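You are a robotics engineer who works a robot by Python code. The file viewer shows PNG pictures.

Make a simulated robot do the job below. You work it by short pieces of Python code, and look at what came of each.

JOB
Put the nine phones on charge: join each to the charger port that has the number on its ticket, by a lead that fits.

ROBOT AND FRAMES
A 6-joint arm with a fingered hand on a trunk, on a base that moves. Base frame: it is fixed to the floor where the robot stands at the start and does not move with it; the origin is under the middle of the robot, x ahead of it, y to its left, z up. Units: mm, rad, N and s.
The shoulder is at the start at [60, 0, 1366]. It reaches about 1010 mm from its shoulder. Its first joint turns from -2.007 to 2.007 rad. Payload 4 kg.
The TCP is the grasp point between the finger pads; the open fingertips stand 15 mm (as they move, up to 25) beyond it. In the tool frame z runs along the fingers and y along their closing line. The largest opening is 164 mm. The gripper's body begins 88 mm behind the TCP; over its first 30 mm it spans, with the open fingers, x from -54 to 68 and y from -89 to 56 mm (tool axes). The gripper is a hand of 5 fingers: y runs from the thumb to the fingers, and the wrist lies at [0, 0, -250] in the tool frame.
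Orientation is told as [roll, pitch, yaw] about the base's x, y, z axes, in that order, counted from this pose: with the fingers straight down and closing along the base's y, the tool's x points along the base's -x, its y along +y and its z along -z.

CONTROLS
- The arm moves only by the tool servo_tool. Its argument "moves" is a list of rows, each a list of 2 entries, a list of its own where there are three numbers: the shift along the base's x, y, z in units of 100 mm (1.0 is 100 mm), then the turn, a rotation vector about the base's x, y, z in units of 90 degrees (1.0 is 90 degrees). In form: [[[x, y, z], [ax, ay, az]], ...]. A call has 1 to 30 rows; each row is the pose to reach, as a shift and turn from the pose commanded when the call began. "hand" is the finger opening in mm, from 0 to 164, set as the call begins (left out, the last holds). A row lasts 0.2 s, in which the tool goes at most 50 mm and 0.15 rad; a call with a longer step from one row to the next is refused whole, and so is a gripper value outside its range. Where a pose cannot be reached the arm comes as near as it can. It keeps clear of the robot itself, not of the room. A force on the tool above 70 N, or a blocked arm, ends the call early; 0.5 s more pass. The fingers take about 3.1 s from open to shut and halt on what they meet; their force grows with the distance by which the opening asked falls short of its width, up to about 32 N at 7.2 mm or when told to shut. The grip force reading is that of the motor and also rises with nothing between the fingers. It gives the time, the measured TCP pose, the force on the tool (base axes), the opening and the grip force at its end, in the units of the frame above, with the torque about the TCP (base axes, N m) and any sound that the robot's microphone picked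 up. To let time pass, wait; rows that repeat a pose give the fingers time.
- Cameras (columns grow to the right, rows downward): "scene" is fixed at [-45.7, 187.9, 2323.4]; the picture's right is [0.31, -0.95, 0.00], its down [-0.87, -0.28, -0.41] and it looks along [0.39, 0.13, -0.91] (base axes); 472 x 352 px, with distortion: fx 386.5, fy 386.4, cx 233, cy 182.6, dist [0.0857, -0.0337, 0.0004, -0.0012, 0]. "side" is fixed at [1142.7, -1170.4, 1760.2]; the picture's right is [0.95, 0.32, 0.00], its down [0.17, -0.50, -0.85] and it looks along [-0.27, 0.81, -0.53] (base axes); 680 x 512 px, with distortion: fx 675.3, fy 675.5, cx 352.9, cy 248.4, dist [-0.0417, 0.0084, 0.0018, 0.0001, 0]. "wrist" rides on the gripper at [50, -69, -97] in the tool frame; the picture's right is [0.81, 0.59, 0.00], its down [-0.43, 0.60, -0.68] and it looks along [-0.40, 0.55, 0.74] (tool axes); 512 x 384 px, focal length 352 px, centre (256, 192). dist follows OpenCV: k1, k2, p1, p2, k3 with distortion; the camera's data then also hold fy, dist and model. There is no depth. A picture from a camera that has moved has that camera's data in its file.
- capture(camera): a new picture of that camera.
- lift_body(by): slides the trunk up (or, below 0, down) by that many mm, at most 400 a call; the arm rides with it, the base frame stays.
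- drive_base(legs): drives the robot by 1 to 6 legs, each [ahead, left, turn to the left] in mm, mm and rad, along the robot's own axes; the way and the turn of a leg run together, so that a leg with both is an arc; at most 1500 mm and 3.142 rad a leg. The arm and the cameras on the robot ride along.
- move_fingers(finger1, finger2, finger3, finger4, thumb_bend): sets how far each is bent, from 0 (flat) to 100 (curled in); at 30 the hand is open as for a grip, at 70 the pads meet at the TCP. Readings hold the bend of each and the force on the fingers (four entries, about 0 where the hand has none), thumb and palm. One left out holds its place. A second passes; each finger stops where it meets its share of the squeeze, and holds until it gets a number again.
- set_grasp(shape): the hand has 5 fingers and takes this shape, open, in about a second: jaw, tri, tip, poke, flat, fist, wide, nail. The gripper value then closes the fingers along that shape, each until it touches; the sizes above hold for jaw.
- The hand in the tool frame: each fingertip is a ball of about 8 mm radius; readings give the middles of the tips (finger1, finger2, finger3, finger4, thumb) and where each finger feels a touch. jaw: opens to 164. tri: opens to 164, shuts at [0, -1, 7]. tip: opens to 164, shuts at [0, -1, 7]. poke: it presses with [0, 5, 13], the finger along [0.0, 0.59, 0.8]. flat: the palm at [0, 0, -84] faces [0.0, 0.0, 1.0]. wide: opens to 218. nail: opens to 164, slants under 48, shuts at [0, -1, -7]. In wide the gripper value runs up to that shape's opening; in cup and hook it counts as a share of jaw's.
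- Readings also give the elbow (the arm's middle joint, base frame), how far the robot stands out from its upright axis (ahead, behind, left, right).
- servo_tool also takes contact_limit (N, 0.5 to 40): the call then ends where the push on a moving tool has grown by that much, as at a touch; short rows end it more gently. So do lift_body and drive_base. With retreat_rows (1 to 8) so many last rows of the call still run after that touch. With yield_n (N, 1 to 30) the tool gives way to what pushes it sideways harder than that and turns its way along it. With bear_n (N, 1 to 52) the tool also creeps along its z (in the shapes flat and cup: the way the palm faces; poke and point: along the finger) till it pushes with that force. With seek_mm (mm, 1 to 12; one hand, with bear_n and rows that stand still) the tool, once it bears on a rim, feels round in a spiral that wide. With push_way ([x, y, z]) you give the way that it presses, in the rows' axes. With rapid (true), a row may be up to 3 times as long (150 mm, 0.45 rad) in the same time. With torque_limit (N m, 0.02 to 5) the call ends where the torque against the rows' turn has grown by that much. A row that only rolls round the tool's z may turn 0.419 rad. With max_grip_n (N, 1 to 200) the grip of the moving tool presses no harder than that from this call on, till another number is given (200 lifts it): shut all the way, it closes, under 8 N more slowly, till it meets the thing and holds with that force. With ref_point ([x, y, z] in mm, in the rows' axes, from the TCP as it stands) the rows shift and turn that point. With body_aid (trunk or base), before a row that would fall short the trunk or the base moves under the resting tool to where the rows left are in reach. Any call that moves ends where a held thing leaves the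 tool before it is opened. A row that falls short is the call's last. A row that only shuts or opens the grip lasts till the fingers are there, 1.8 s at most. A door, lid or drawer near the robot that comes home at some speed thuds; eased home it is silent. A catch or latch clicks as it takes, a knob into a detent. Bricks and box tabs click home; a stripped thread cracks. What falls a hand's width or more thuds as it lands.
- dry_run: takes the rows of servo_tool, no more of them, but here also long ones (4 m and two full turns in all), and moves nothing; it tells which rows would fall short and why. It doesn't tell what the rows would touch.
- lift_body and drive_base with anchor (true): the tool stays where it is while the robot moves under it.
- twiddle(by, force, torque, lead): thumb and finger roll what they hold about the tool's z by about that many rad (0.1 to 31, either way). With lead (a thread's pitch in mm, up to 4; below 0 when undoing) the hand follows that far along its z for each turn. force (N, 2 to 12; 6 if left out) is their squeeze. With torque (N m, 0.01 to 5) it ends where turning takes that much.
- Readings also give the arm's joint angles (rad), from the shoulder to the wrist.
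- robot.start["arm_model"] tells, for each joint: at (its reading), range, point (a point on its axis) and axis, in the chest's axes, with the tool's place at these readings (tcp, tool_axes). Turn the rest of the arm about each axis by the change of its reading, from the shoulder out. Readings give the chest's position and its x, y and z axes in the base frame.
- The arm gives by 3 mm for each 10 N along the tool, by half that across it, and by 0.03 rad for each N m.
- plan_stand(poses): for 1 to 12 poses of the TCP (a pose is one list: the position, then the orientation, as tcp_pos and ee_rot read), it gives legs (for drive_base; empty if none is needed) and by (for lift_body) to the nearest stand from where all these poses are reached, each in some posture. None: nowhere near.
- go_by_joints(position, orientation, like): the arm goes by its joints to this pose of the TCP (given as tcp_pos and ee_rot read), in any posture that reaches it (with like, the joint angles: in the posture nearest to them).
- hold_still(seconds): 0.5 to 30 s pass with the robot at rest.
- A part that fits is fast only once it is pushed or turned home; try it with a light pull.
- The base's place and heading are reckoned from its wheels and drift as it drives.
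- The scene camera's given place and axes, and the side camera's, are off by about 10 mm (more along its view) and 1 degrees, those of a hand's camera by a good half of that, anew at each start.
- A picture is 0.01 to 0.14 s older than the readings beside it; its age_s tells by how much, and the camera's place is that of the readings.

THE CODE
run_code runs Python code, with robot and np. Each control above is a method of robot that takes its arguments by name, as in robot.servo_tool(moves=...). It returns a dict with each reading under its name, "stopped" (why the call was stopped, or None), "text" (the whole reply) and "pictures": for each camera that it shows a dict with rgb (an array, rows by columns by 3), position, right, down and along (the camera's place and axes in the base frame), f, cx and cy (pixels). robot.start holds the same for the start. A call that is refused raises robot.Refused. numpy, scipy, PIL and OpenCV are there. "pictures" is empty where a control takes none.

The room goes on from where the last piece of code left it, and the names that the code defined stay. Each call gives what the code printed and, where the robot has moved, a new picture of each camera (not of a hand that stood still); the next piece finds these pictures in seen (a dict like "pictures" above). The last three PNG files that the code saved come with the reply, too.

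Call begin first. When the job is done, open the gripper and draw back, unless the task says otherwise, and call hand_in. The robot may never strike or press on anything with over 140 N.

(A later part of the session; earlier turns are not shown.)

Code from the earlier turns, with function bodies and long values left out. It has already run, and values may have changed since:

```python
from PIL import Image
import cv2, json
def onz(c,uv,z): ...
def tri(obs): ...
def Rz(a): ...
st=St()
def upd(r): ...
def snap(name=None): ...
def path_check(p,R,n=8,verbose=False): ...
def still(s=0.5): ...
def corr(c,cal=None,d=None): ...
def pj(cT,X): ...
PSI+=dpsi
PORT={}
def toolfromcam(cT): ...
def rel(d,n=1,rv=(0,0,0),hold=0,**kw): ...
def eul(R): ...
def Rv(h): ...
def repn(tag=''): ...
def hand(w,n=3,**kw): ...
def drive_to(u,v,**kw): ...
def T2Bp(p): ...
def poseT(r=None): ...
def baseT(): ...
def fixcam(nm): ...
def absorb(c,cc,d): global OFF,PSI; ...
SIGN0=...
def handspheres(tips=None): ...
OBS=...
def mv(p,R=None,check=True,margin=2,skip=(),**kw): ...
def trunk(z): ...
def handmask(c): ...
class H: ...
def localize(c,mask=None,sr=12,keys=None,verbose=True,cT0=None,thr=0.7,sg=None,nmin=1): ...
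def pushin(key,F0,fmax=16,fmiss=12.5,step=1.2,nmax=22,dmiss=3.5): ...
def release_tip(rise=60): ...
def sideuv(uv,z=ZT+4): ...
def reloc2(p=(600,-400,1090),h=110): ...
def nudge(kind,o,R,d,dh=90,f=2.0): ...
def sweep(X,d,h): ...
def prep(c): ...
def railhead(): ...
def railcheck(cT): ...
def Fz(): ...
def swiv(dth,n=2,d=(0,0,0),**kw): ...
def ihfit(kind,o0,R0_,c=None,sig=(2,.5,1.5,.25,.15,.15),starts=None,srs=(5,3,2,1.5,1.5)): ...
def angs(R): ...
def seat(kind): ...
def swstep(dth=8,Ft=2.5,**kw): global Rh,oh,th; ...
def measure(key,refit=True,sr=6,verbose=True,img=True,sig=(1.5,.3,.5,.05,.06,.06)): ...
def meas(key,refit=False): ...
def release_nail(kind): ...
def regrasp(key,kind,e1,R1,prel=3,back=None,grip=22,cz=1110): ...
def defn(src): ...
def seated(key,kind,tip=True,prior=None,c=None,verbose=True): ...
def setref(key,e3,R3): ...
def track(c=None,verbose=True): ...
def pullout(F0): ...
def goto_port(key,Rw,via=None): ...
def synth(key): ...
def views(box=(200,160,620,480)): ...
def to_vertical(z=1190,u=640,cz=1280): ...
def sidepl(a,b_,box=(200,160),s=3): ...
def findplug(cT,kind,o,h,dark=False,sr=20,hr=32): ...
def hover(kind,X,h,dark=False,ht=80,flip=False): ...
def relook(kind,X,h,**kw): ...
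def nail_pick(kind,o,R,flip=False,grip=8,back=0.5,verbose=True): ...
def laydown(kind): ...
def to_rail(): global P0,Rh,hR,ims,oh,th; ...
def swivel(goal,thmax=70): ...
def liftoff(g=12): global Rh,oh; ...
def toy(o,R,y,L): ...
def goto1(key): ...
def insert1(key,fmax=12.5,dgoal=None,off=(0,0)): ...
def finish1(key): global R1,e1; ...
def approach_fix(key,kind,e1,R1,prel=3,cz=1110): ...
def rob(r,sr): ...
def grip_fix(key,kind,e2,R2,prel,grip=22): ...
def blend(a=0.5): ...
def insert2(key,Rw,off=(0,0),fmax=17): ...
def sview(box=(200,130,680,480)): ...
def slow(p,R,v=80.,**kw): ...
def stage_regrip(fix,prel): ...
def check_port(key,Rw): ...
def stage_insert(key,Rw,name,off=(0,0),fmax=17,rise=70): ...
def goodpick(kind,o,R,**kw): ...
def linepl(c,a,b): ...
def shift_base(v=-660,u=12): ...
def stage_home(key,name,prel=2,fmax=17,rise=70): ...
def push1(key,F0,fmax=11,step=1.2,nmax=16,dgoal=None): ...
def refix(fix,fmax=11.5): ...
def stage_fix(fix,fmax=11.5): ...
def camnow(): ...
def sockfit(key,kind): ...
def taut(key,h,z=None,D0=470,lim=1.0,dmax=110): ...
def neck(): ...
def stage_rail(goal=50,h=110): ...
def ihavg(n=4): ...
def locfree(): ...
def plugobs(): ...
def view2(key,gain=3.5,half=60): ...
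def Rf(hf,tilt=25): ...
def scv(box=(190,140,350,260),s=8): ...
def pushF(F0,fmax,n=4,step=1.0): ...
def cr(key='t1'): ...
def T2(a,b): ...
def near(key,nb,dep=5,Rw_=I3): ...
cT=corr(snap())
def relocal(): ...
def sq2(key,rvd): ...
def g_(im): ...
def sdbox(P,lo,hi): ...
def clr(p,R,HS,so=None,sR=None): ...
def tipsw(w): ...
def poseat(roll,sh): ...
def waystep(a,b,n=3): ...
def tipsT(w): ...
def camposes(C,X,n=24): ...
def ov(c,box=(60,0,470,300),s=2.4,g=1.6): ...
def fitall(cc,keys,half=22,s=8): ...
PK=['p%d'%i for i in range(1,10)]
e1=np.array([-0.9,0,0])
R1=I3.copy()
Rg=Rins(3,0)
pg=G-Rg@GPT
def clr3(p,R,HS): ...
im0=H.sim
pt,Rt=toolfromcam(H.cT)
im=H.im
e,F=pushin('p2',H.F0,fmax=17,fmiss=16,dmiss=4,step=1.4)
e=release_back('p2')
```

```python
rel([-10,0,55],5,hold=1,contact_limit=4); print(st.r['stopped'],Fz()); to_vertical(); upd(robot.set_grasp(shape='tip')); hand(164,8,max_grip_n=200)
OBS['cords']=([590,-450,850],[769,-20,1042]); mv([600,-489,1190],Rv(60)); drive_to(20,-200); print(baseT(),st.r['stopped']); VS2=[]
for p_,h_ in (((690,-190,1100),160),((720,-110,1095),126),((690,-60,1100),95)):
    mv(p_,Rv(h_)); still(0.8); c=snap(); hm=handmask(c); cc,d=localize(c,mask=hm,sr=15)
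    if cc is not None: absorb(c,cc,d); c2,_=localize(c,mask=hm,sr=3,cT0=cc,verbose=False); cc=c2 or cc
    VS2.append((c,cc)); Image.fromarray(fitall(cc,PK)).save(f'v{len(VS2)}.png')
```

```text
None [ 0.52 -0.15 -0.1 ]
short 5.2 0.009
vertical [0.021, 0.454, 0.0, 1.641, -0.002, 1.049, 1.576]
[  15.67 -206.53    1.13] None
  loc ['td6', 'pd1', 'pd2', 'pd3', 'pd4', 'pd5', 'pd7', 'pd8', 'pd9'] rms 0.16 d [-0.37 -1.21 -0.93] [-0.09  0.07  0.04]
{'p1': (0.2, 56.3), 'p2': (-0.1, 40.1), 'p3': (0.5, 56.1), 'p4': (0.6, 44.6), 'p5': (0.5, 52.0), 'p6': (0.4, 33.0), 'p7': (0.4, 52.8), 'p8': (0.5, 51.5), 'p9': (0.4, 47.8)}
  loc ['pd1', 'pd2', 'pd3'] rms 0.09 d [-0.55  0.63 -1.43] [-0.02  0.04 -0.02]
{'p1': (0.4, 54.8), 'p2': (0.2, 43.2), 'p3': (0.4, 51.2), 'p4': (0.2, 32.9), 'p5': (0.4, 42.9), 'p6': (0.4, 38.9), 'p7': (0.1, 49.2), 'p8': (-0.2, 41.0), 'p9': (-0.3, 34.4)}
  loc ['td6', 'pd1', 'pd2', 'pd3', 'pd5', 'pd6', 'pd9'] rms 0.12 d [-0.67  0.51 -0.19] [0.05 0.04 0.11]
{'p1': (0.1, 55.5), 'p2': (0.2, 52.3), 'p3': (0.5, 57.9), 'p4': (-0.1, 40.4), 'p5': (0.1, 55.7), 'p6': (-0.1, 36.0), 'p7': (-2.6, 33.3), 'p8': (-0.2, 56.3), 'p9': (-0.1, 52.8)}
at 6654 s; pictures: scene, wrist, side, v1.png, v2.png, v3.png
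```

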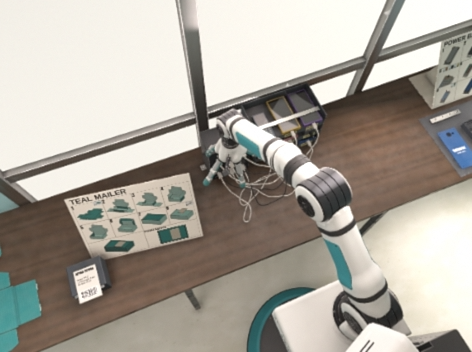

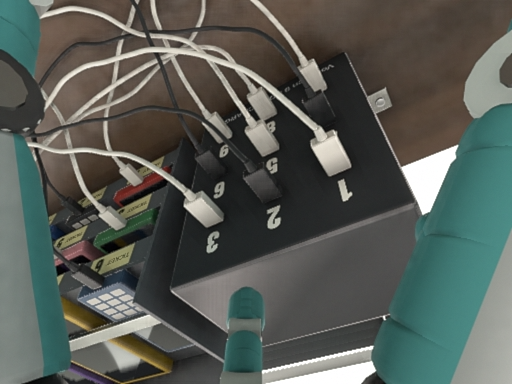

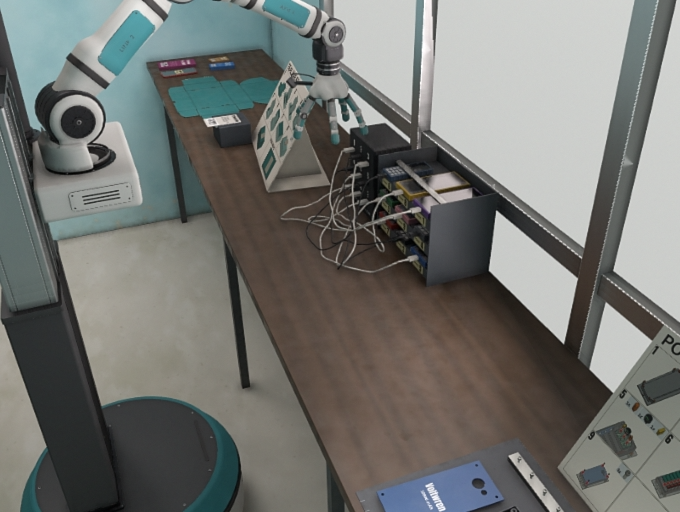

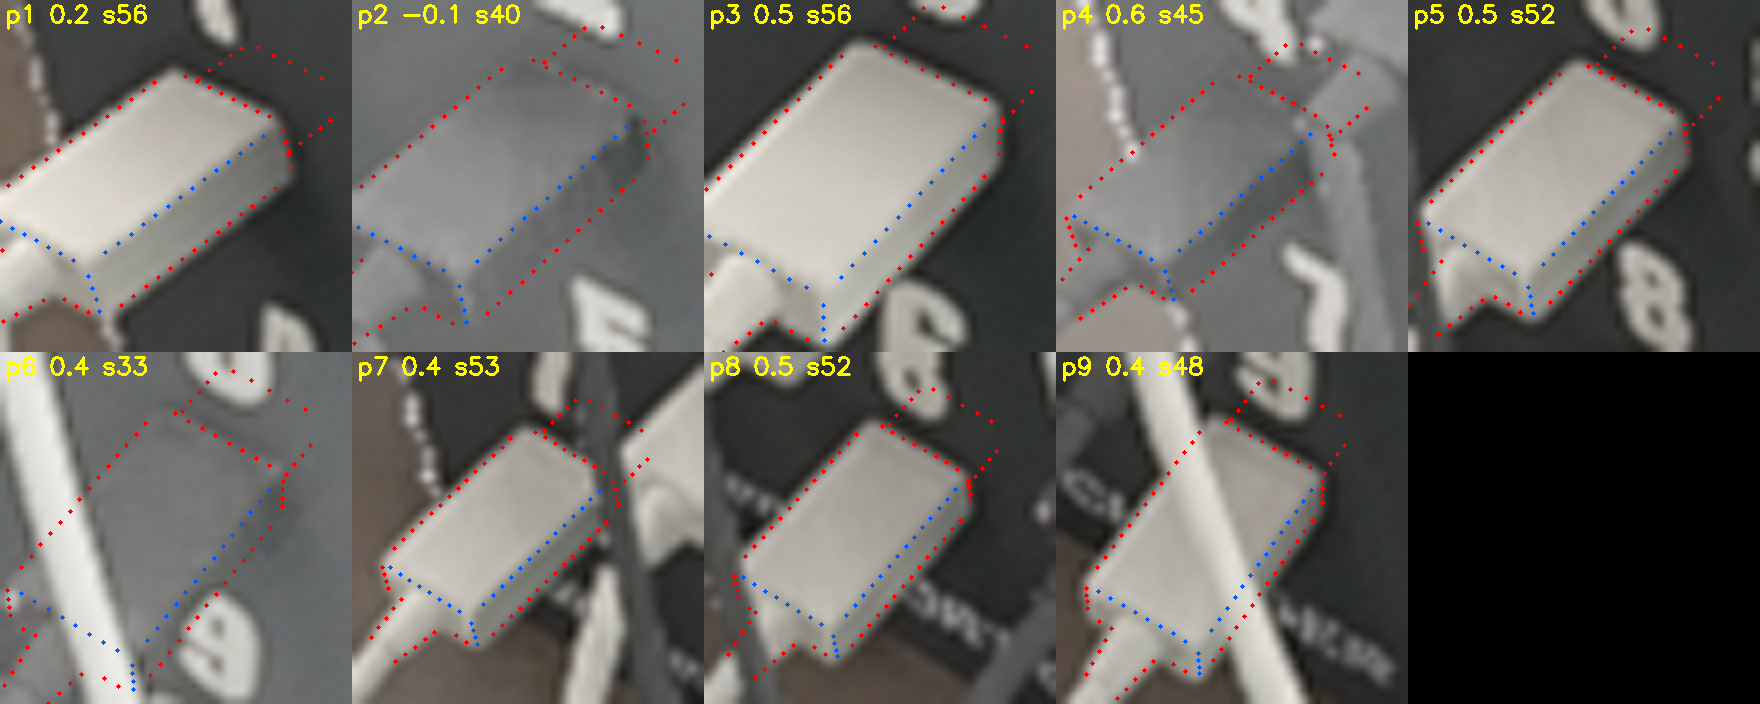

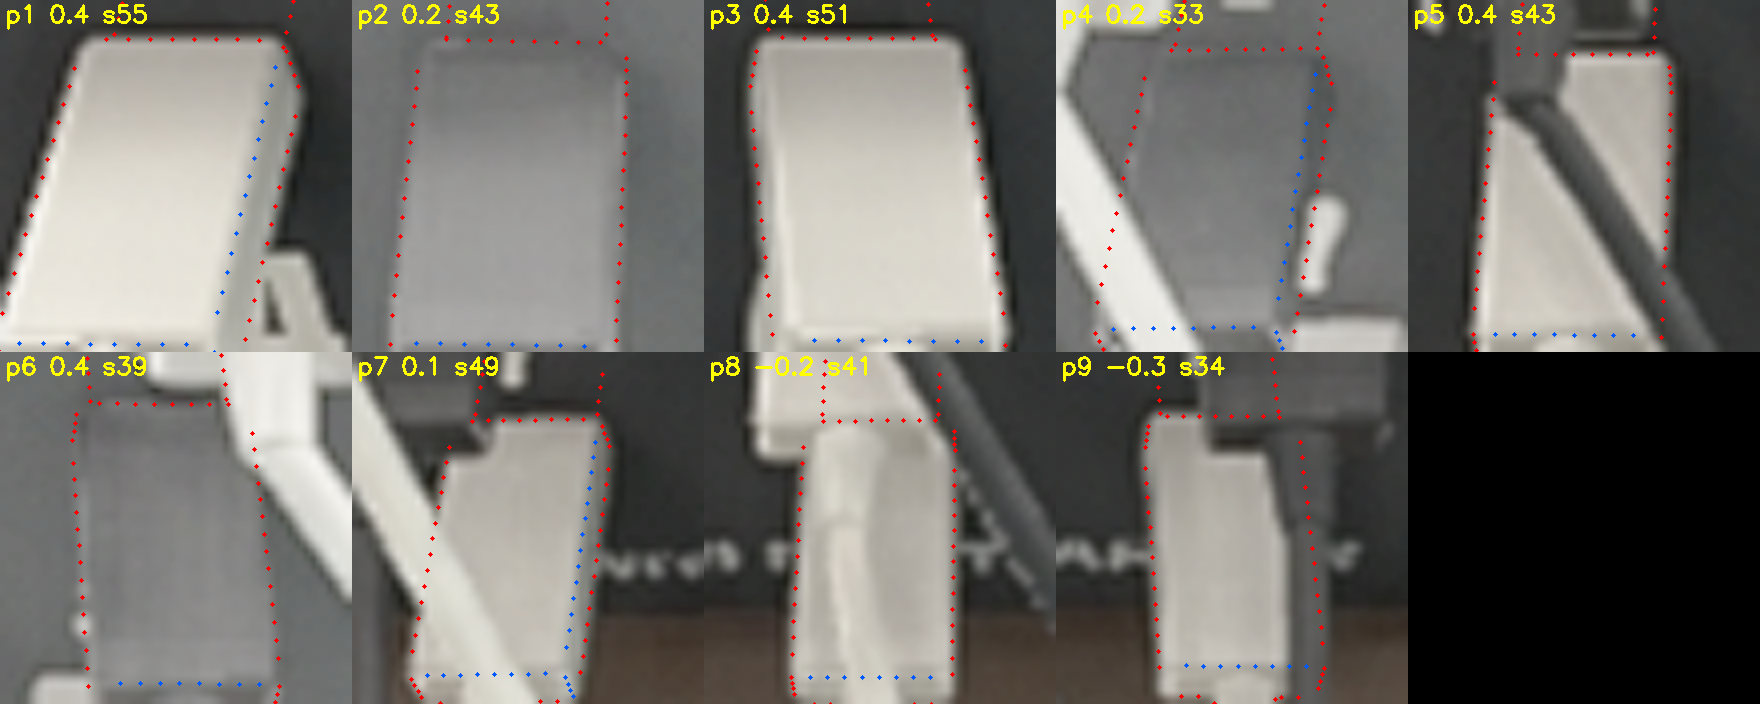

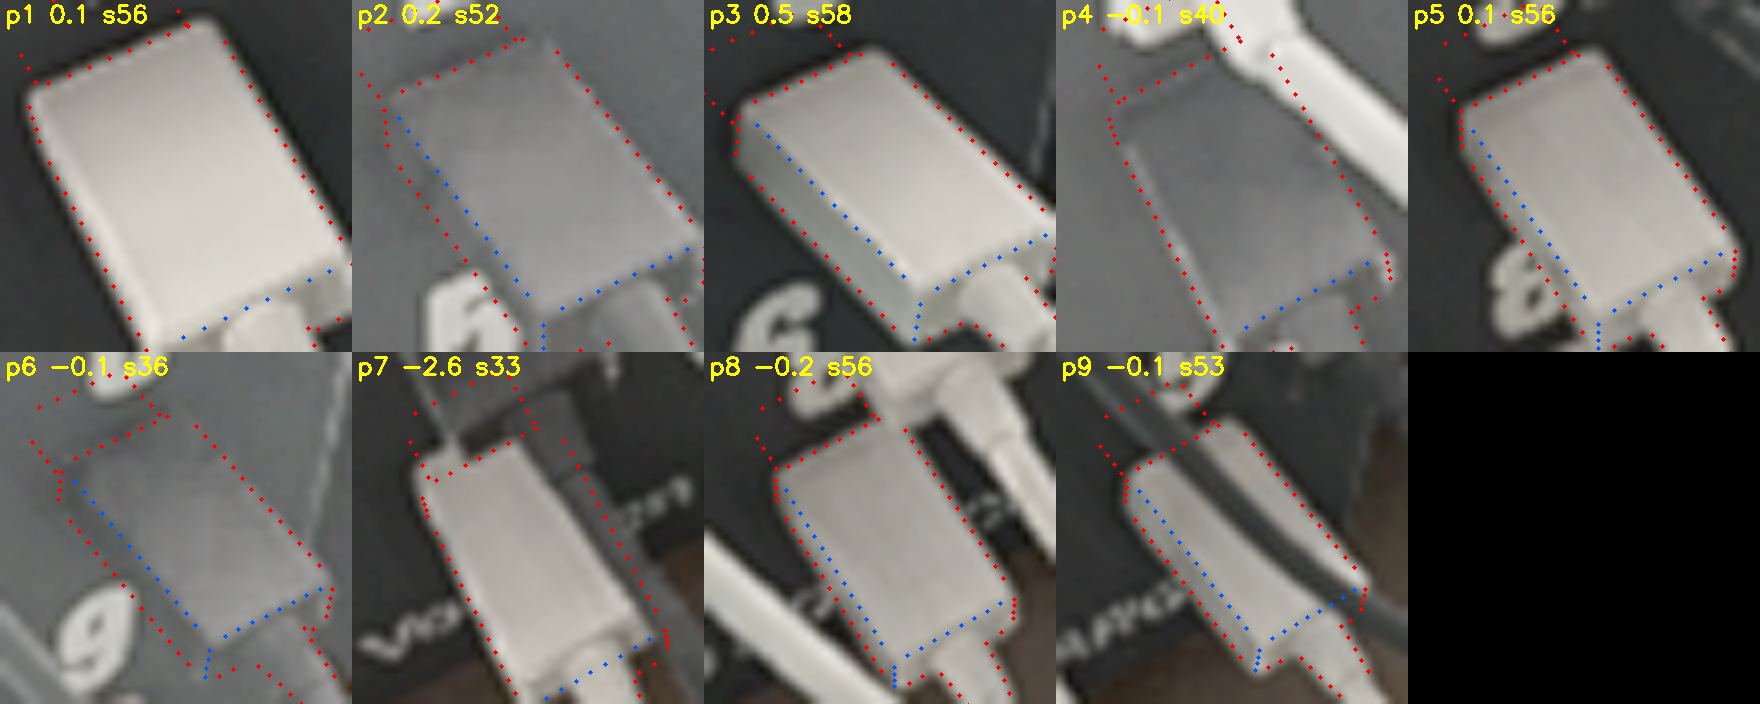

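```python
mv([600,-250,1200],Rv(60)); mv([520,-480,1200],Rv(0)); still(0.6); print(SIGN0); print(OBS['sign'],OBS['signtop'],OBS['printer'],OBS['label'])
sc=fixcam('side'); s2=fixcam('scene'); P0s=robot.start['pictures']
def enl(rgb,box,s,g=1.3):
    im=cv2.resize(rgb[box[1]:box[3],box[0]:box[2]],None,fx=s,fy=s,interpolation=cv2.INTER_CUBIC); return (255*(im/255.)**(1/g)).astype(np.uint8)
Image.fromarray(np.hstack([enl(P0s['side']['rgb'],(220,50,420,280),4.5),enl(sc['rgb'],(220,50,420,280),4.5)])).save('v1.png')
Image.fromarray(np.vstack([enl(P0s['scene']['rgb'],(50,110,330,290),4.5),enl(s2['rgb'],(50,110,330,290),4.5)])).save('v2.png')
```

```text
{'TR': array([ 658.4,  -74.3, 1115. ]), 'TL': array([ 765.9,  334. , 1118. ]), 'baseR': array([691. , -91.5, 854. ]), 'BL': array([630.7, 371. , 853. ]), 'scene': {'position': array([ -45.7,  187.9, 2323.4]), 'right': array([ 0.31, -0.95,  0.  ]), 'down': array([-0.87, -0.28, -0.41]), 'along': array([ 0.39,  0.13, -0.91]), 'f': 386.5, 'cx': 233.0, 'cy': 182.6, 'fy': 386.4, 'dist': array([ 0.09, -0.03,  0.  , -0.  ,  0.  ]), 'model': 'radial', 'age_s': 0.086, 'rgb': array([[[242, 238, 229],
        [243, 238, 230],
        [242, 238, 229],
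        ...,
        [254, 254, 254],
        [254, 254, 255],
        [253, 255, 255]],

       [[242, 238, 229],
        [242, 238, 229],
        [242, 239, 230],
        ...,
        [255, 255, 255],
        [254, 254, 254],
        [255, 255, 255]],

       [[243, 239, 230],
        [242, 239, 230],
        [243, 239, 230],
        ...,
        [255, 255, 255],
        [255, 255, 254],
        [255, 255, 255]],

       ...,

       [[ 81, 157, 153],
        [ 80, 155, 151],
        [ 83, 158, 154],
        ...,
        [247, 239, 220],
        [248, 241, 222],
        [249, 242, 222]],

       [[ 79, 157, 154],
        [ 79, 156, 152],
        [ 83, 159, 155],
        ...,
        [245, 237, 218],
        [246, 239, 219],
        [248, 241, 221]],

       [[ 80, 159, 157],
        [ 80, 158, 155],
        [ 82, 158, 155],
        ...,
        [245, 237, 217],
        [248, 240, 221],
        [245, 238, 221]]], shape=(352, 472, 3), dtype=uint8)}, 'side': {'position': array([ 1142.7, -1170.4,  1760.2]), 'right': array([0.95, 0.32, 0.  ]), 'down': array([ 0.17, -0.5 , -0.85]), 'along': array([-0.27,  0.81, -0.53]), 'f': 675.3, 'cx': 352.9, 'cy': 248.4, 'fy': 675.5, 'dist': array([-0.04,  0.01,  0.  ,  0.  ,  0.  ]), 'model': 'radial', 'age_s': 0.062, 'rgb': array([[[160, 189, 191],
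        [160, 188, 190],
        [161, 190, 192],
        ...,
        [215, 217, 213],
        [211, 213, 210],
        [209, 211, 208]],

       [[160, 189, 192],
        [159, 188, 190],
        [161, 190, 193],
        ...,
        [217, 219, 216],
        [211, 213, 210],
        [209, 212, 209]],

       [[160, 189, 192],
        [160, 189, 191],
        [161, 189, 192],
        ...,
        [214, 217, 214],
        [211, 212, 210],
        [210, 212, 210]],

       ...,

       [[130, 129, 117],
        [131, 130, 117],
        [132, 130, 118],
        ...,
        [139, 140, 131],
        [140, 141, 132],
        [139, 141, 130]],

       [[129, 129, 116],
        [129, 128, 115],
        [131, 129, 117],
        ...,
        [138, 140, 131],
        [140, 141, 132],
        [140, 142, 132]],

       [[130, 130, 117],
        [130, 129, 117],
        [130, 128, 116],
        ...,
        [139, 141, 132],
        [140, 142, 133],
        [142, 143, 133]]], shape=(512, 680, 3), dtype=uint8)}}
([585, 88, 800], [750, 530, 990]) ([640, 90, 800], [745, 530, 1120]) ([490, 488, 800], [612, 615, 926]) ([457, 508, 915], [500, 593, 930])
at 6659 s; pictures: scene, wrist, side, v1.png, v2.png
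```

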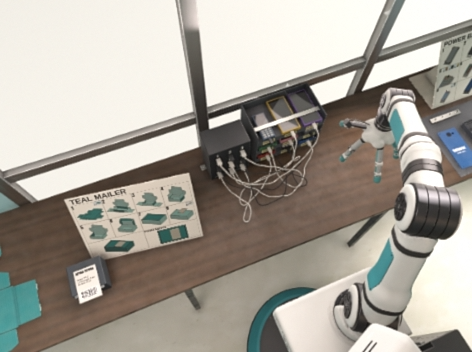

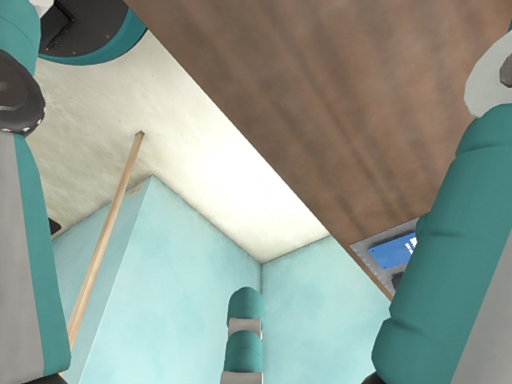

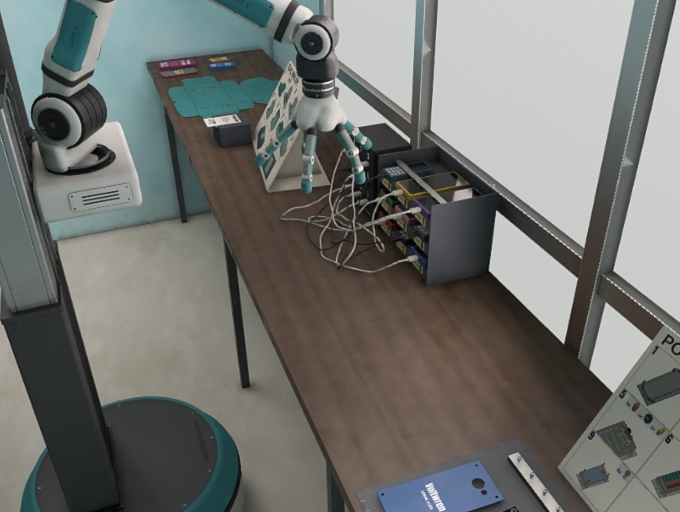

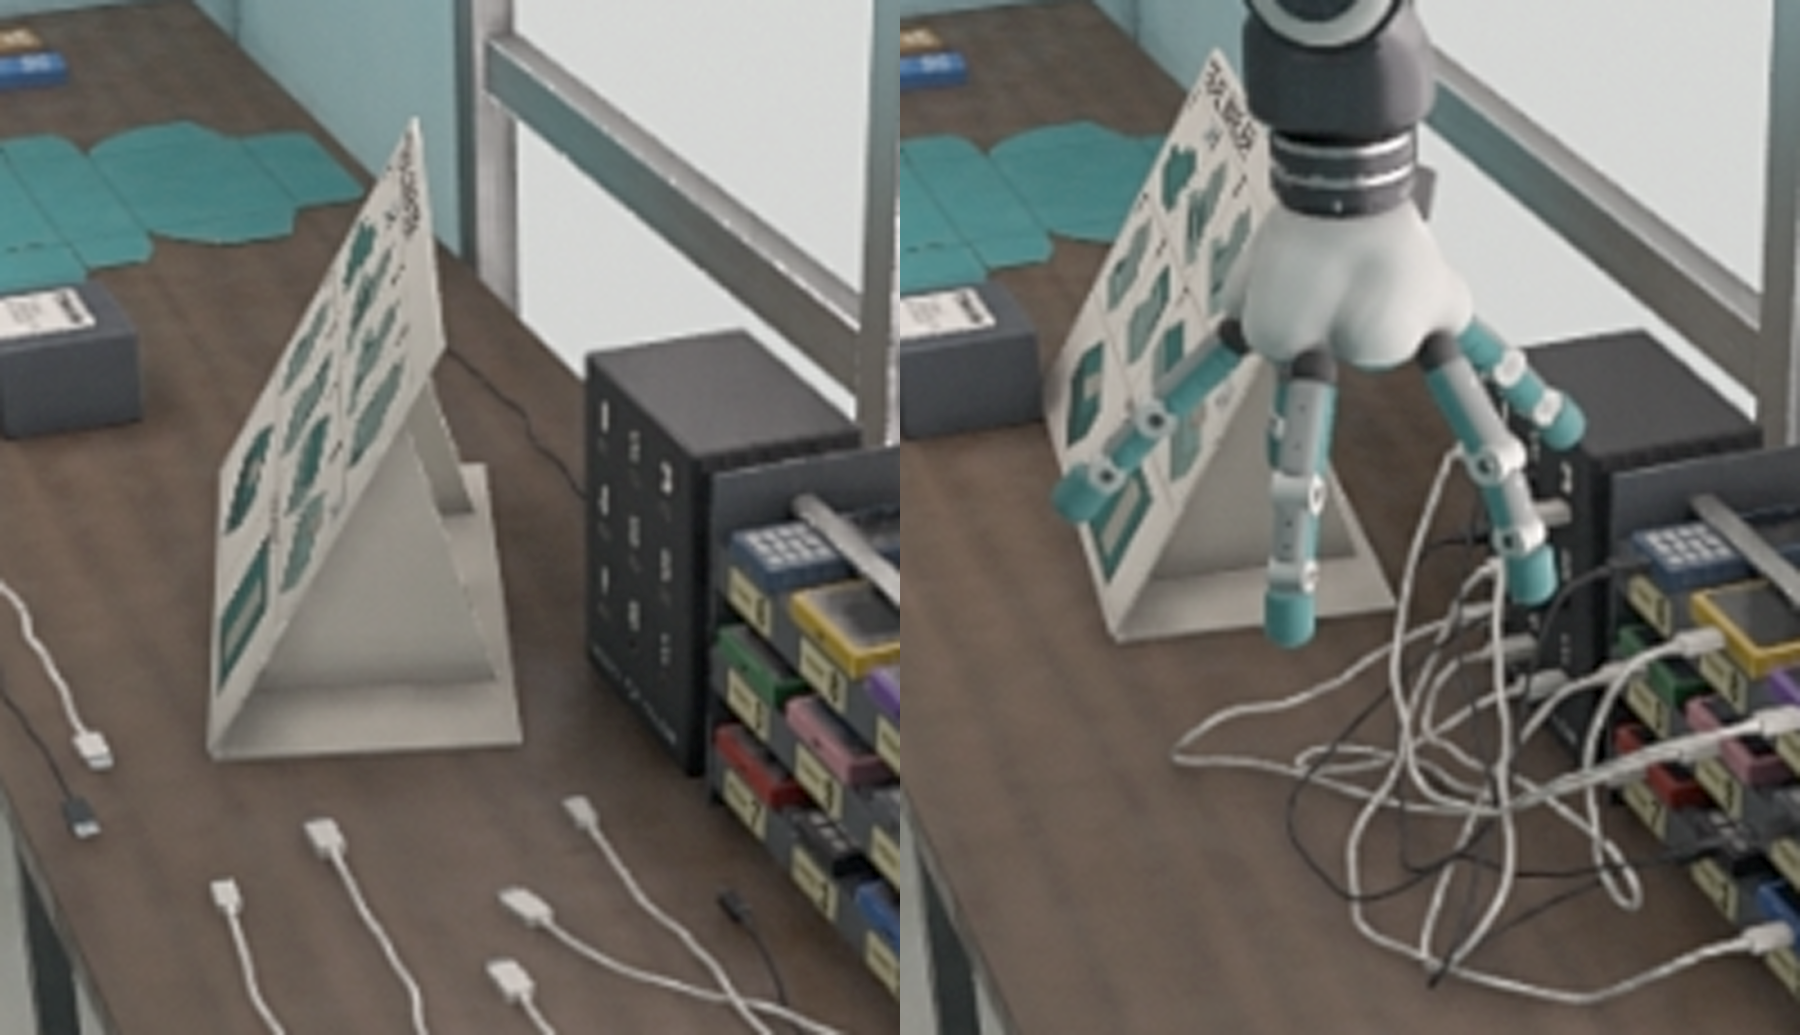

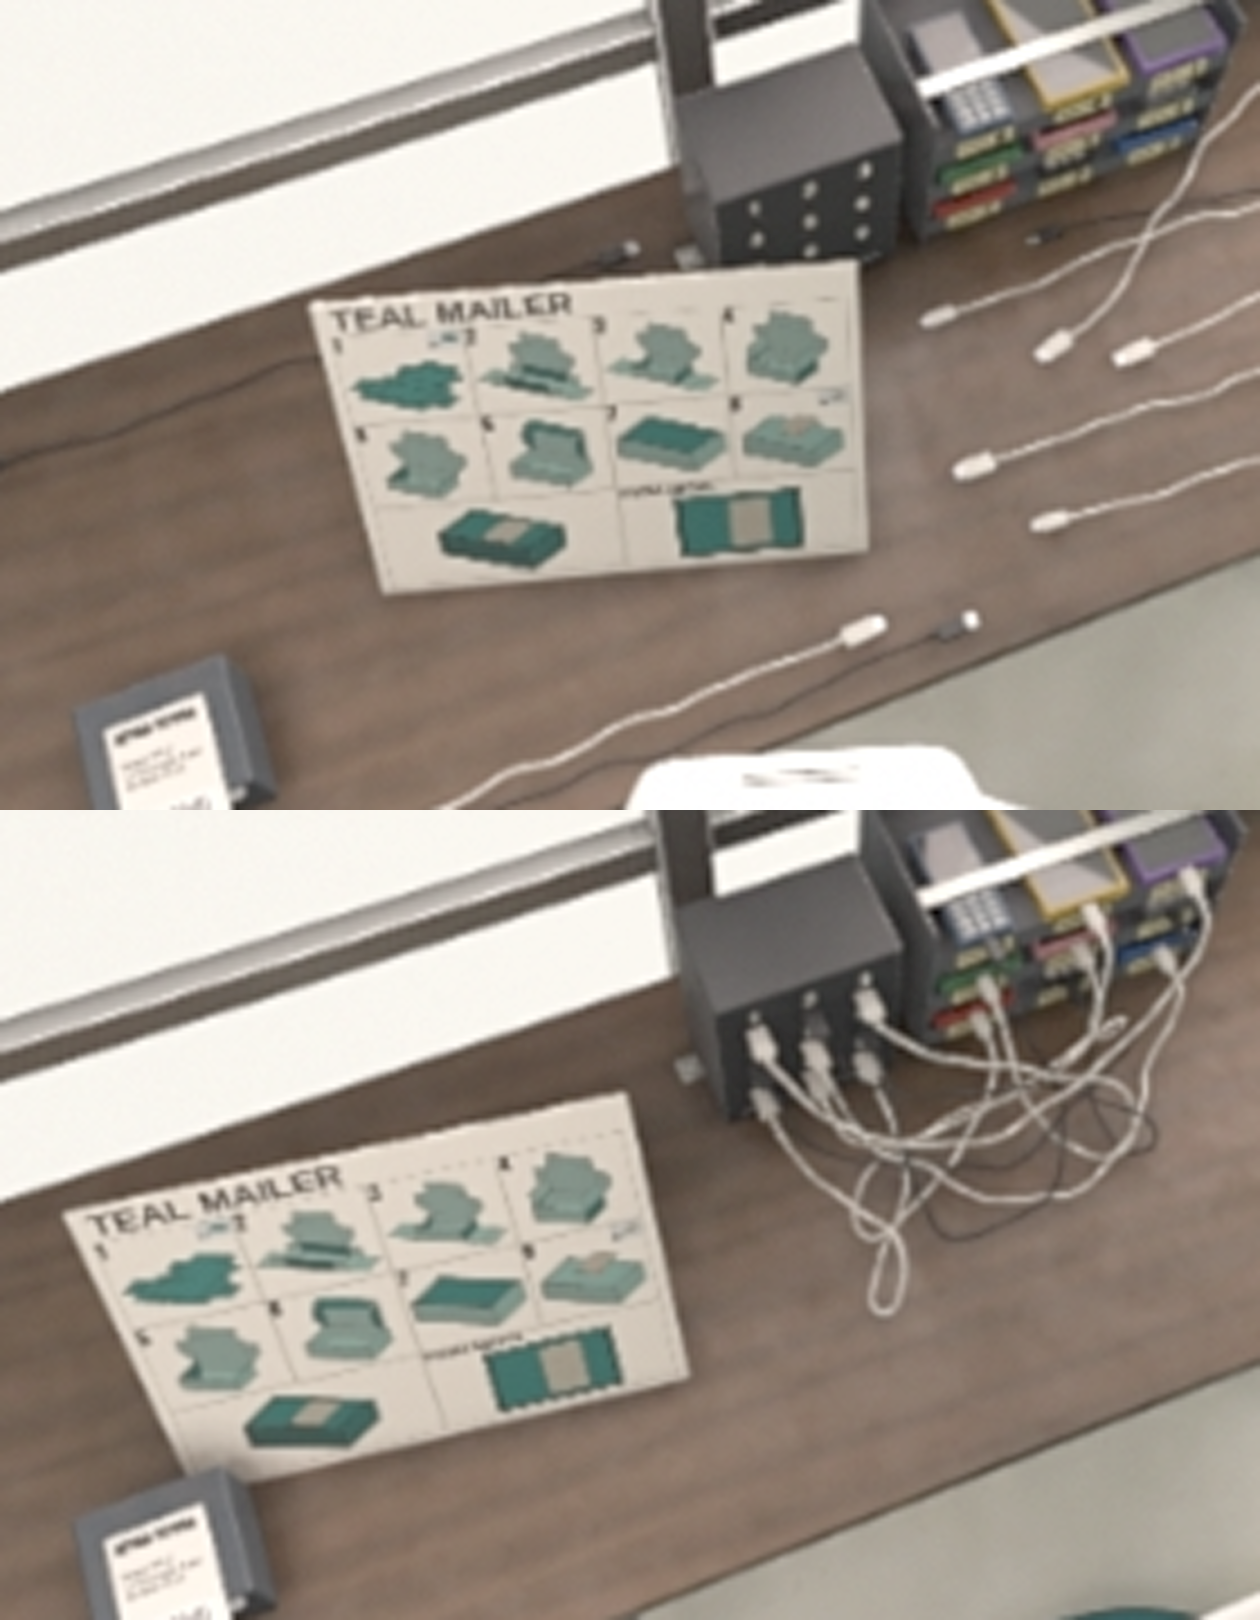

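```python
def spx(x,y,box=(50,110),s=4.5): return np.array([(x+.5)/s-.5+box[0],(y+.5)/s-.5+box[1]])
old={'TL':onz(s2,spx(309,299),1116.5),'TR':onz(s2,spx(858,261),1116.5),'BR':onz(s2,spx(868,551),854),'BL':onz(s2,spx(384,595),854)}
now={'TL':onz(s2,spx(62,400),1116.5),'TR':onz(s2,spx(625,282),1116.5),'BR':onz(s2,spx(690,567),854)}
for d_ in (old,now):
    print({k:v.round(1) for k,v in d_.items()}); e_=d_['TL']-d_['TR']; print('mid',((d_['TL']+d_['TR'])/2).round(1),'head',np.degrees(np.arctan2(e_[1],e_[0])).round(1),'len',np.linalg.norm(e_).round(1))
print('old side: FR',onz(sc,spx(208,755,(220,50)),852).round(),'BackR',onz(sc,spx(522,742,(220,50)),852).round(),'now FR',onz(sc,spx(1117-900,641,(220,50)),852).round(),'BackR',onz(sc,spx(1397-900,607,(220,50)),852).round())
print('p7 cord (if on table)',[onz(s2,spx(x,y-810),853).round()[:2].tolist() for x,y in ((790,1160),(820,1195),(860,1220),(895,1240),(905,1280),(885,1315),(872,1290),(880,1250),(855,1205),(865,1175))])
print('side',[onz(sc,spx(x-900,y,(220,50)),853).round()[:2].tolist() for x,y in ((1400,645),(1330,690),(1270,708),(1220,715),(1172,758),(1250,768),(1300,760))])
```

```text
{'TL': array([ 787.1,  314. , 1116.5]), 'TR': array([ 659.6,  -86.3, 1116.5]), 'BR': array([514. , -40.1, 854. ]), 'BL': array([636.2, 360.9, 854. ])}
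mid [ 723.3  113.9 1116.5] head 72.3 len 420.2
{'TL': array([ 774.2,  501.5, 1116.5]), 'TR': array([ 710.5,   87. , 1116.5]), 'BR': array([559.3, 109.2, 854. ])}
mid [ 742.4  294.3 1116.5] head 81.3 len 419.3
old side: FR [509. -27. 852.] BackR [694. -82. 852.] now FR [555. 120. 852.] BackR [743. 100. 852.]
p7 cord (if on table) [[719.0, -48.0], [676.0, -60.0], [640.0, -85.0], [610.0, -107.0], [571.0, -100.0], [548.0, -71.0], [574.0, -69.0], [606.0, -90.0], [655.0, -86.0], [679.0, -106.0]]
side [[725.0, 45.0], [662.0, 2.0], [619.0, -7.0], [587.0, -4.0], [544.0, -47.0], [584.0, -76.0], [616.0, -78.0]]
at 6659 s; pictures: none, as the robot has not moved
```

```python
mv([480,-330,1230],Rv(60)); hand(70,8); drive_to(30,190); print(baseT(),st.r['stopped']); trunk(1400); print(poseT()[0]); mv([600,260,1260],Rv(100)); still(0.8); cA=corr(snap()); mv([620,130,1260],Rv(120)); still(0.8); cB_=snap(); cB=corr(cB_); cc,d=localize(cB_,mask=handmask(cB_),sr=15)
Image.fromarray(np.hstack([enl(cA['rgb'],(0,0,512,384),2,1),enl(cB['rgb'],(0,0,512,384),2,1)])).save('v1.png')
```

```text
[ 24.83 194.72   1.43] None
[ 495.01   75.59 1228.02]
  loc ['pd1', 'pd2'] rms 0.06 d [ 1.24 -2.18 -0.11] [ 0.01  0.   -0.03]
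at 6675 s; pictures: scene, wrist, side
```

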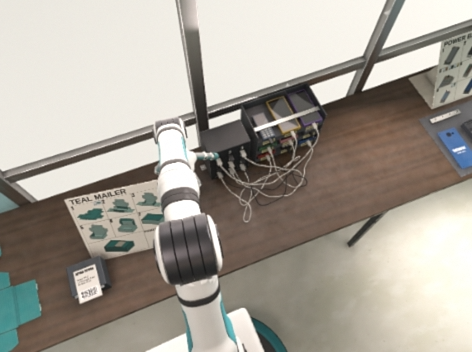

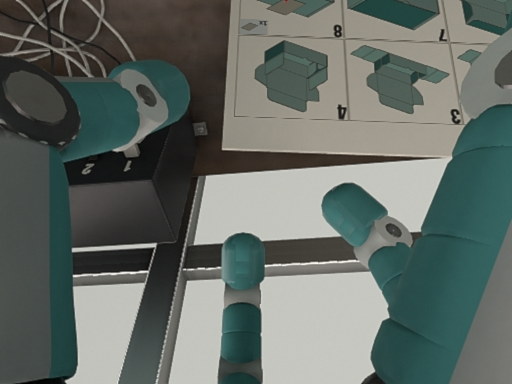

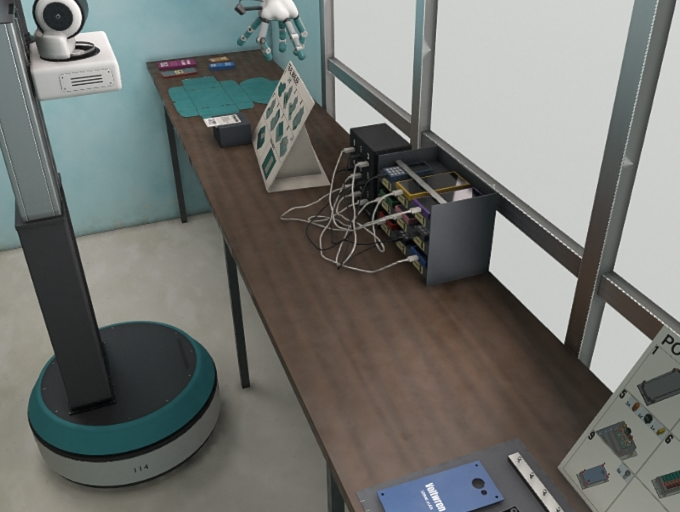

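```python
absorb(cB_,cc,d); Image.fromarray(np.hstack([enl(cA['rgb'],(0,0,512,384),1.8,1.),enl(cB['rgb'],(0,0,512,384),1.8,1.)])).save('sg.png'); sc=fixcam('side'); Image.fromarray(enl(sc['rgb'],(240,50,350,200),7)).save('sg2.png')
```

```text
at 6675 s; pictures: sg.png, sg2.png
```

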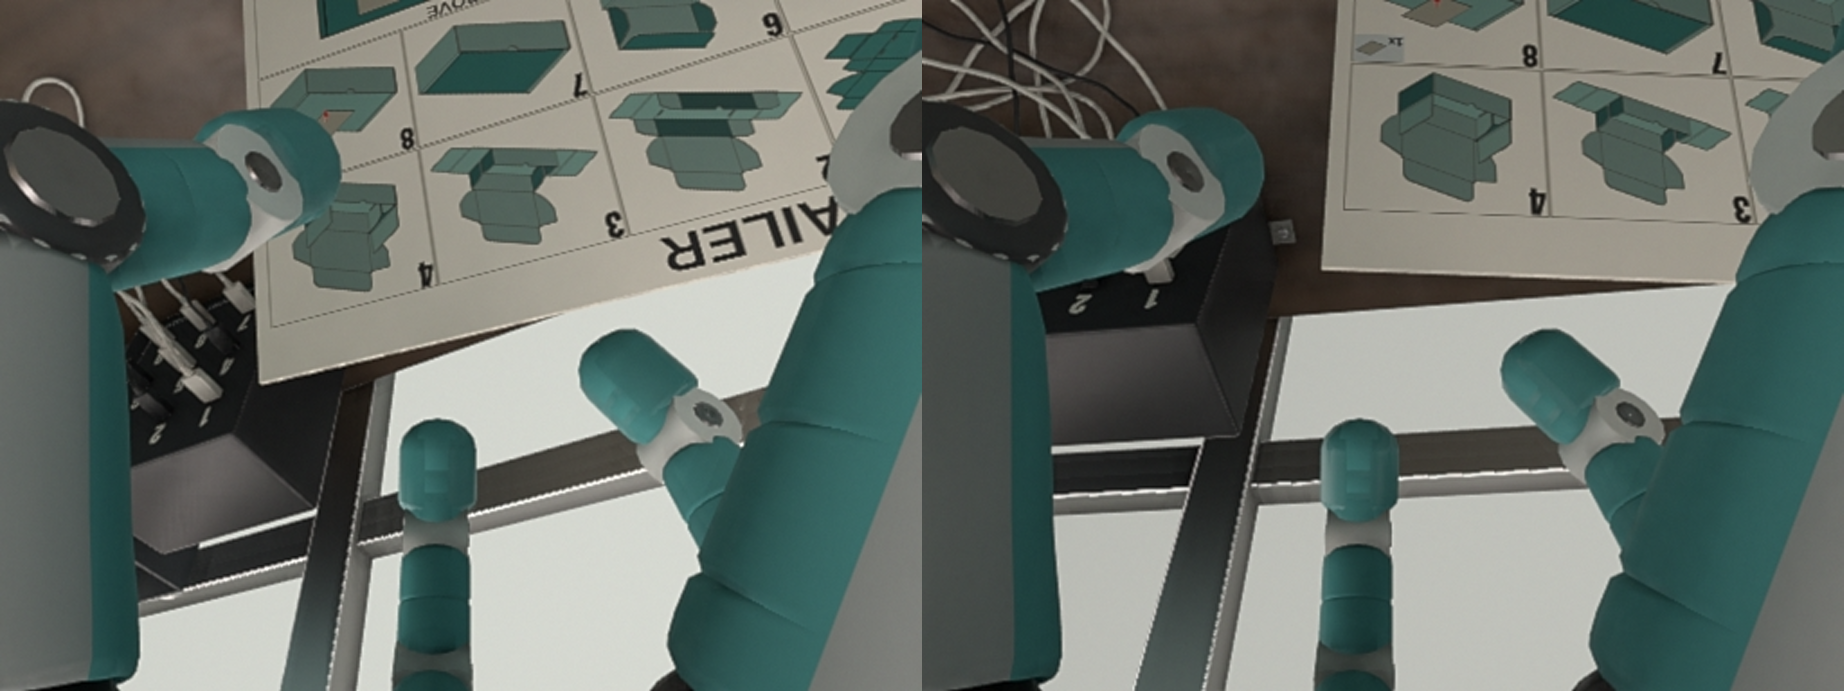

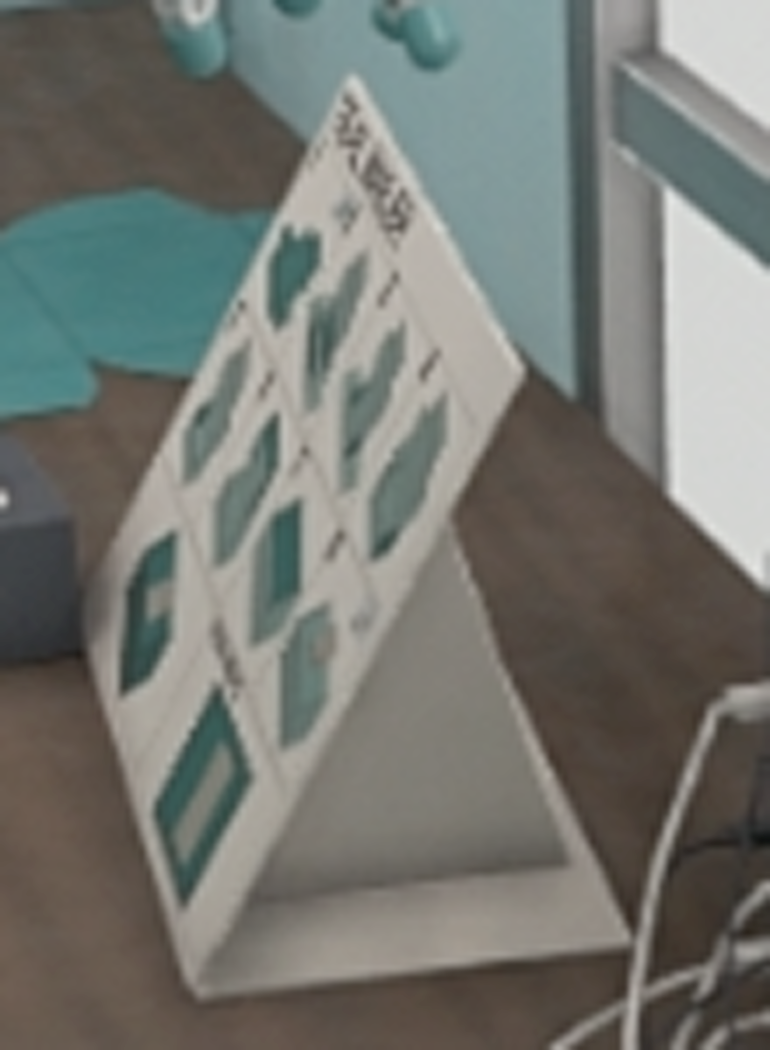

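```python
cA2=dict(cA); cA2['position']=cA['position']+d[:3]
w_=lambda x,y: np.array([(x+.5)/1.8-.5,(y+.5)/1.8-.5])
TRw,r_=tri([(cA2,w_(260,384)),(cc,w_(1321-922,268))]); print('TR wrist',TRw.round(1),r_)
print('TR all',tri([(cA2,w_(260,384)),(cc,w_(1321-922,268)),(sc,spx(524,371,(240,50),7)),(s2,spx(625,282))]))
print('TR fixed',tri([(sc,spx(524,371,(240,50),7)),(s2,spx(625,282))]),'TL fixed',tri([(sc,spx(353,73,(240,50),7)),(s2,spx(62,400))]))
E1=onz(cA2,w_(815,252),TRw[2]); E2=onz(cc,w_(1730-922,283),TRw[2]); print(E1,E2,[np.degrees(np.arctan2(*(E-TRw)[[1,0]])) for E in (E1,E2)])
print('old TR',tri([(sc,spx(447,343,(220,50))),(s2,spx(858,261))]),'old TL',tri([(sc,spx(415,118,(220,50))),(s2,spx(309,299))]))
```

```text
TR wrist [ 700.7   93.4 1115.9] [0.7, 0.7]
TR all (array([ 702.18,   91.66, 1117.44]), [2.2, 3.3, 3.7, 8.2])
TR fixed (array([ 702.1 ,   88.16, 1121.43]), [5.3, 5.3]) TL fixed (array([ 758.74,  498.6 , 1126.59]), [8.7, 8.7])
[ 738.62  376.87 1115.88] [ 726.14  284.64 1115.88] [np.float64(82.3844649060532), np.float64(82.42646362357156)]
old TR (array([ 653.96,  -84.63, 1121.59]), [3.0, 3.0]) old TL (array([ 772.4 ,  313.5 , 1125.52]), [8.4, 8.4])
at 6675 s; pictures: none, as the robot has not moved
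```

```python
def signpose(mid,h,a=15,dz=0):
    e=np.array([np.cos(np.radians(h)),np.sin(np.radians(h)),0]); n=np.array([e[1],-e[0],0]); z=-np.sin(np.radians(a))*n+[0,0,-np.cos(np.radians(a))]; R=np.array([e,np.cross(z,e),z]).T
    P=np.array([*mid,1116.])+18*(-0.5*n+[0,0,-0.866]); return P-7*z-dz*z,R
M0,M1=np.array([728.9,301.5]),np.array([714.3,132.])
for M_,h_,dz in ((M0,82.4,50),(M0,82.4,0),(M1,73.7,0),(M1,73.7,60)):
    p_,R_=signpose(M_,h_,dz=dz); print(p_.round(),path_check(T2Bp(p_),Rz(PSI)@R_))
p_,R_=signpose(M0,82.4,dz=45); mv(p_+[-10,0,50],R_); hand(50,4); mv(p_,R_); still(0.8); cT=corr(snap()); pt,Rt=toolfromcam(cT)
im=cT['rgb'].copy(); e_=np.array([np.cos(np.radians(82.4)),np.sin(np.radians(82.4)),0])
for t in np.arange(-100,101,10): uv=pj(cT,np.array([*M0,1116])+t*e_); cv2.circle(im,(int(uv[0]),int(uv[1])),2,(255,0,0),-1)
Image.fromarray(enl(im,(0,0,512,384),2,1.)).save('sg.png'); print(st.r['fingertips'])
```

```text
[ 735.  301. 1155.] (np.float64(6.273707154648598e-12), np.float64(0.16329827510919714), array([-0.11,  1.08,  0.  ,  0.91,  0.07,  1.4 ,  0.24]))
[ 722.  302. 1107.] (np.float64(1.8827510839065232e-11), np.float64(0.1494104680349373), array([-0.11,  1.11,  0.  ,  0.99,  0.07,  1.29,  0.24]))
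[ 707.  134. 1107.] (np.float64(1.5164461265521357e-11), np.float64(0.11635865205330909), array([0.15, 1.05, 0.  , 1.11, 0.04, 1.24, 0.14]))
[ 722.  130. 1165.] (np.float64(2.963816175480024e-11), np.float64(0.12254459996916278), array([0.15, 1.01, 0.  , 1.02, 0.04, 1.37, 0.14]))
Traceback (most recent call last):
  File "code568", line 7, in <module>
    p_,R_=signpose(M0,82.4,dz=45); mv(p_+[-10,0,50],R_); hand(50,4); mv(p_,R_); still(0.8); cT=corr(snap()); pt,Rt=toolfromcam(cT)
                                   ~~^^^^^^^^^^^^^^^^^^
  File "code80", line 37, in mv
    if w>1.5 or mj>0.8: raise RuntimeError(f'unreachable {w:.1f} {mj:.2f} {q}')
                        ^^^^^^^^^^^^^^^^^^^^^^^^^^^^^^^^^^^^^^^^^^^^^^^^^^^^^^^
RuntimeError: unreachable 2.1 0.14 [-0.11  0.97  0.    1.    0.07  1.41  0.25]
at 6675 s; pictures: none, as the robot has not moved
```

```python
p_,R_=signpose(M0,82.4,a=10,dz=45); mv(p_+[-10,0,40],R_); hand(50,4); mv(p_,R_); still(0.8); cT=corr(snap()); pt,Rt=toolfromcam(cT)
im=cT['rgb'].copy(); e_=np.array([np.cos(np.radians(82.4)),np.sin(np.radians(82.4)),0])
for t in np.arange(-100,101,10): uv=pj(cT,np.array([*M0,1116])+t*e_); cv2.circle(im,(int(uv[0]),int(uv[1])),2,(255,0,0),-1)
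Image.fromarray(enl(im,(0,0,512,384),2,1.)).save('sg.png'); print(st.r['fingertips'],pt)
```

```text
[[112.1, -36.4, -11.0], [19.0, 26.9, 7.0], [-18.5, 25.4, 5.6], [-113.3, -37.1, -11.1], [0.1, -33.3, 5.8]] [ 729.74  301.65 1150.1 ]
at 6680 s; pictures: scene, wrist, side, sg.png
```

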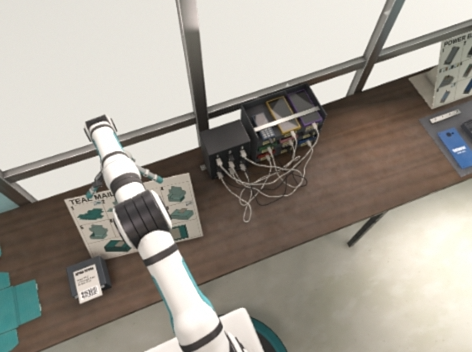

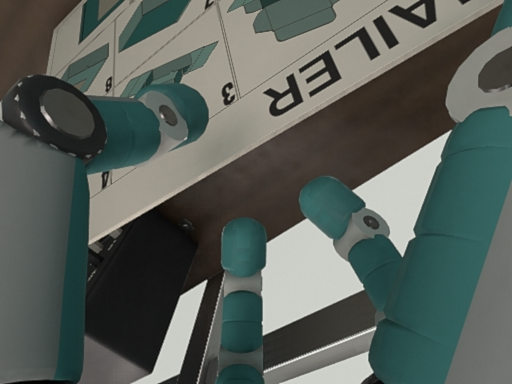

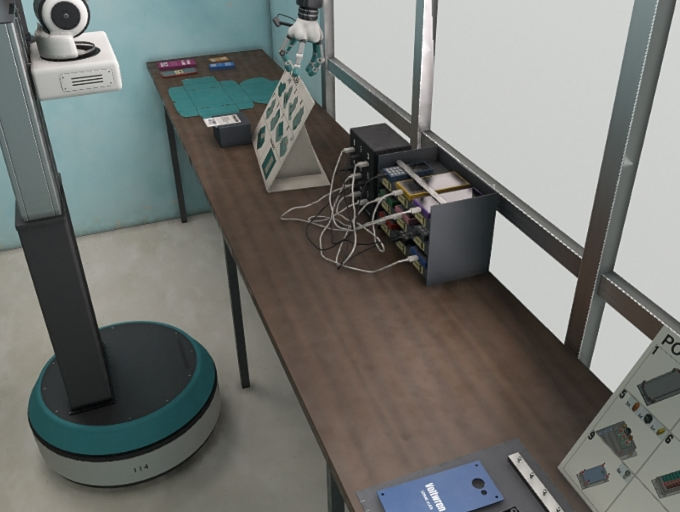

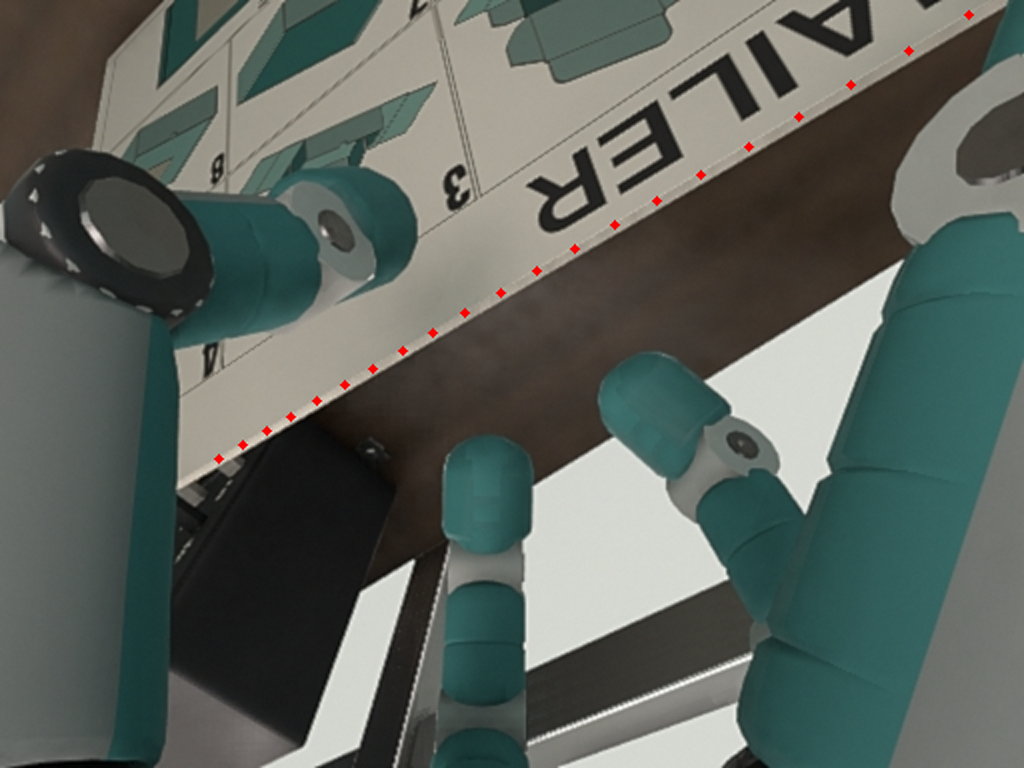

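```python
p_,R_=signpose(M0,82.4,a=10); mv(p_,R_,check=False,contact_limit=2); still(0.5); F0s=Fz(); print(st.r['stopped'],F0s); hand(14,6); repn(); rel([0,0,0],1,hold=8,hand=0,max_grip_n=8); repn(); still(0.5); print(Fz()-F0s)
```

```text
None [0.23 0.18 0.13]
 p [ 722.17  302.82 1108.16] w 13.4 gf 0.0 ff [0.0, 0.0, 0.0, 0.2, 0.0, 0.1] F [ 0.33 -0.05 -0.12] tips [8.5, 12.4, 5.9] [-8.8, 12.5, 7.0] [-0.1, -15.1, 6.9] [] stopped in row 6: the held thing left the tool; the commanded pose is now the measured one
 p [ 722.19  302.67 1107.66] w 0.6 gf 8.2 ff [0.1, 5.8, 7.0, 0.1, 6.8, 0.1] F [ 0.18 -0.16  0.04] tips [7.1, 8.3, 6.7] [-6.0, 7.8, 8.2] [-0.2, -7.0, 5.9] [[3.6, 5.2, 5.8], [-2.4, 4.0, 6.2], [0.0, -1.3, 8.0]] 
[-0.38 -0.69 -0.33]
at 6689 s; pictures: scene, wrist, side
```

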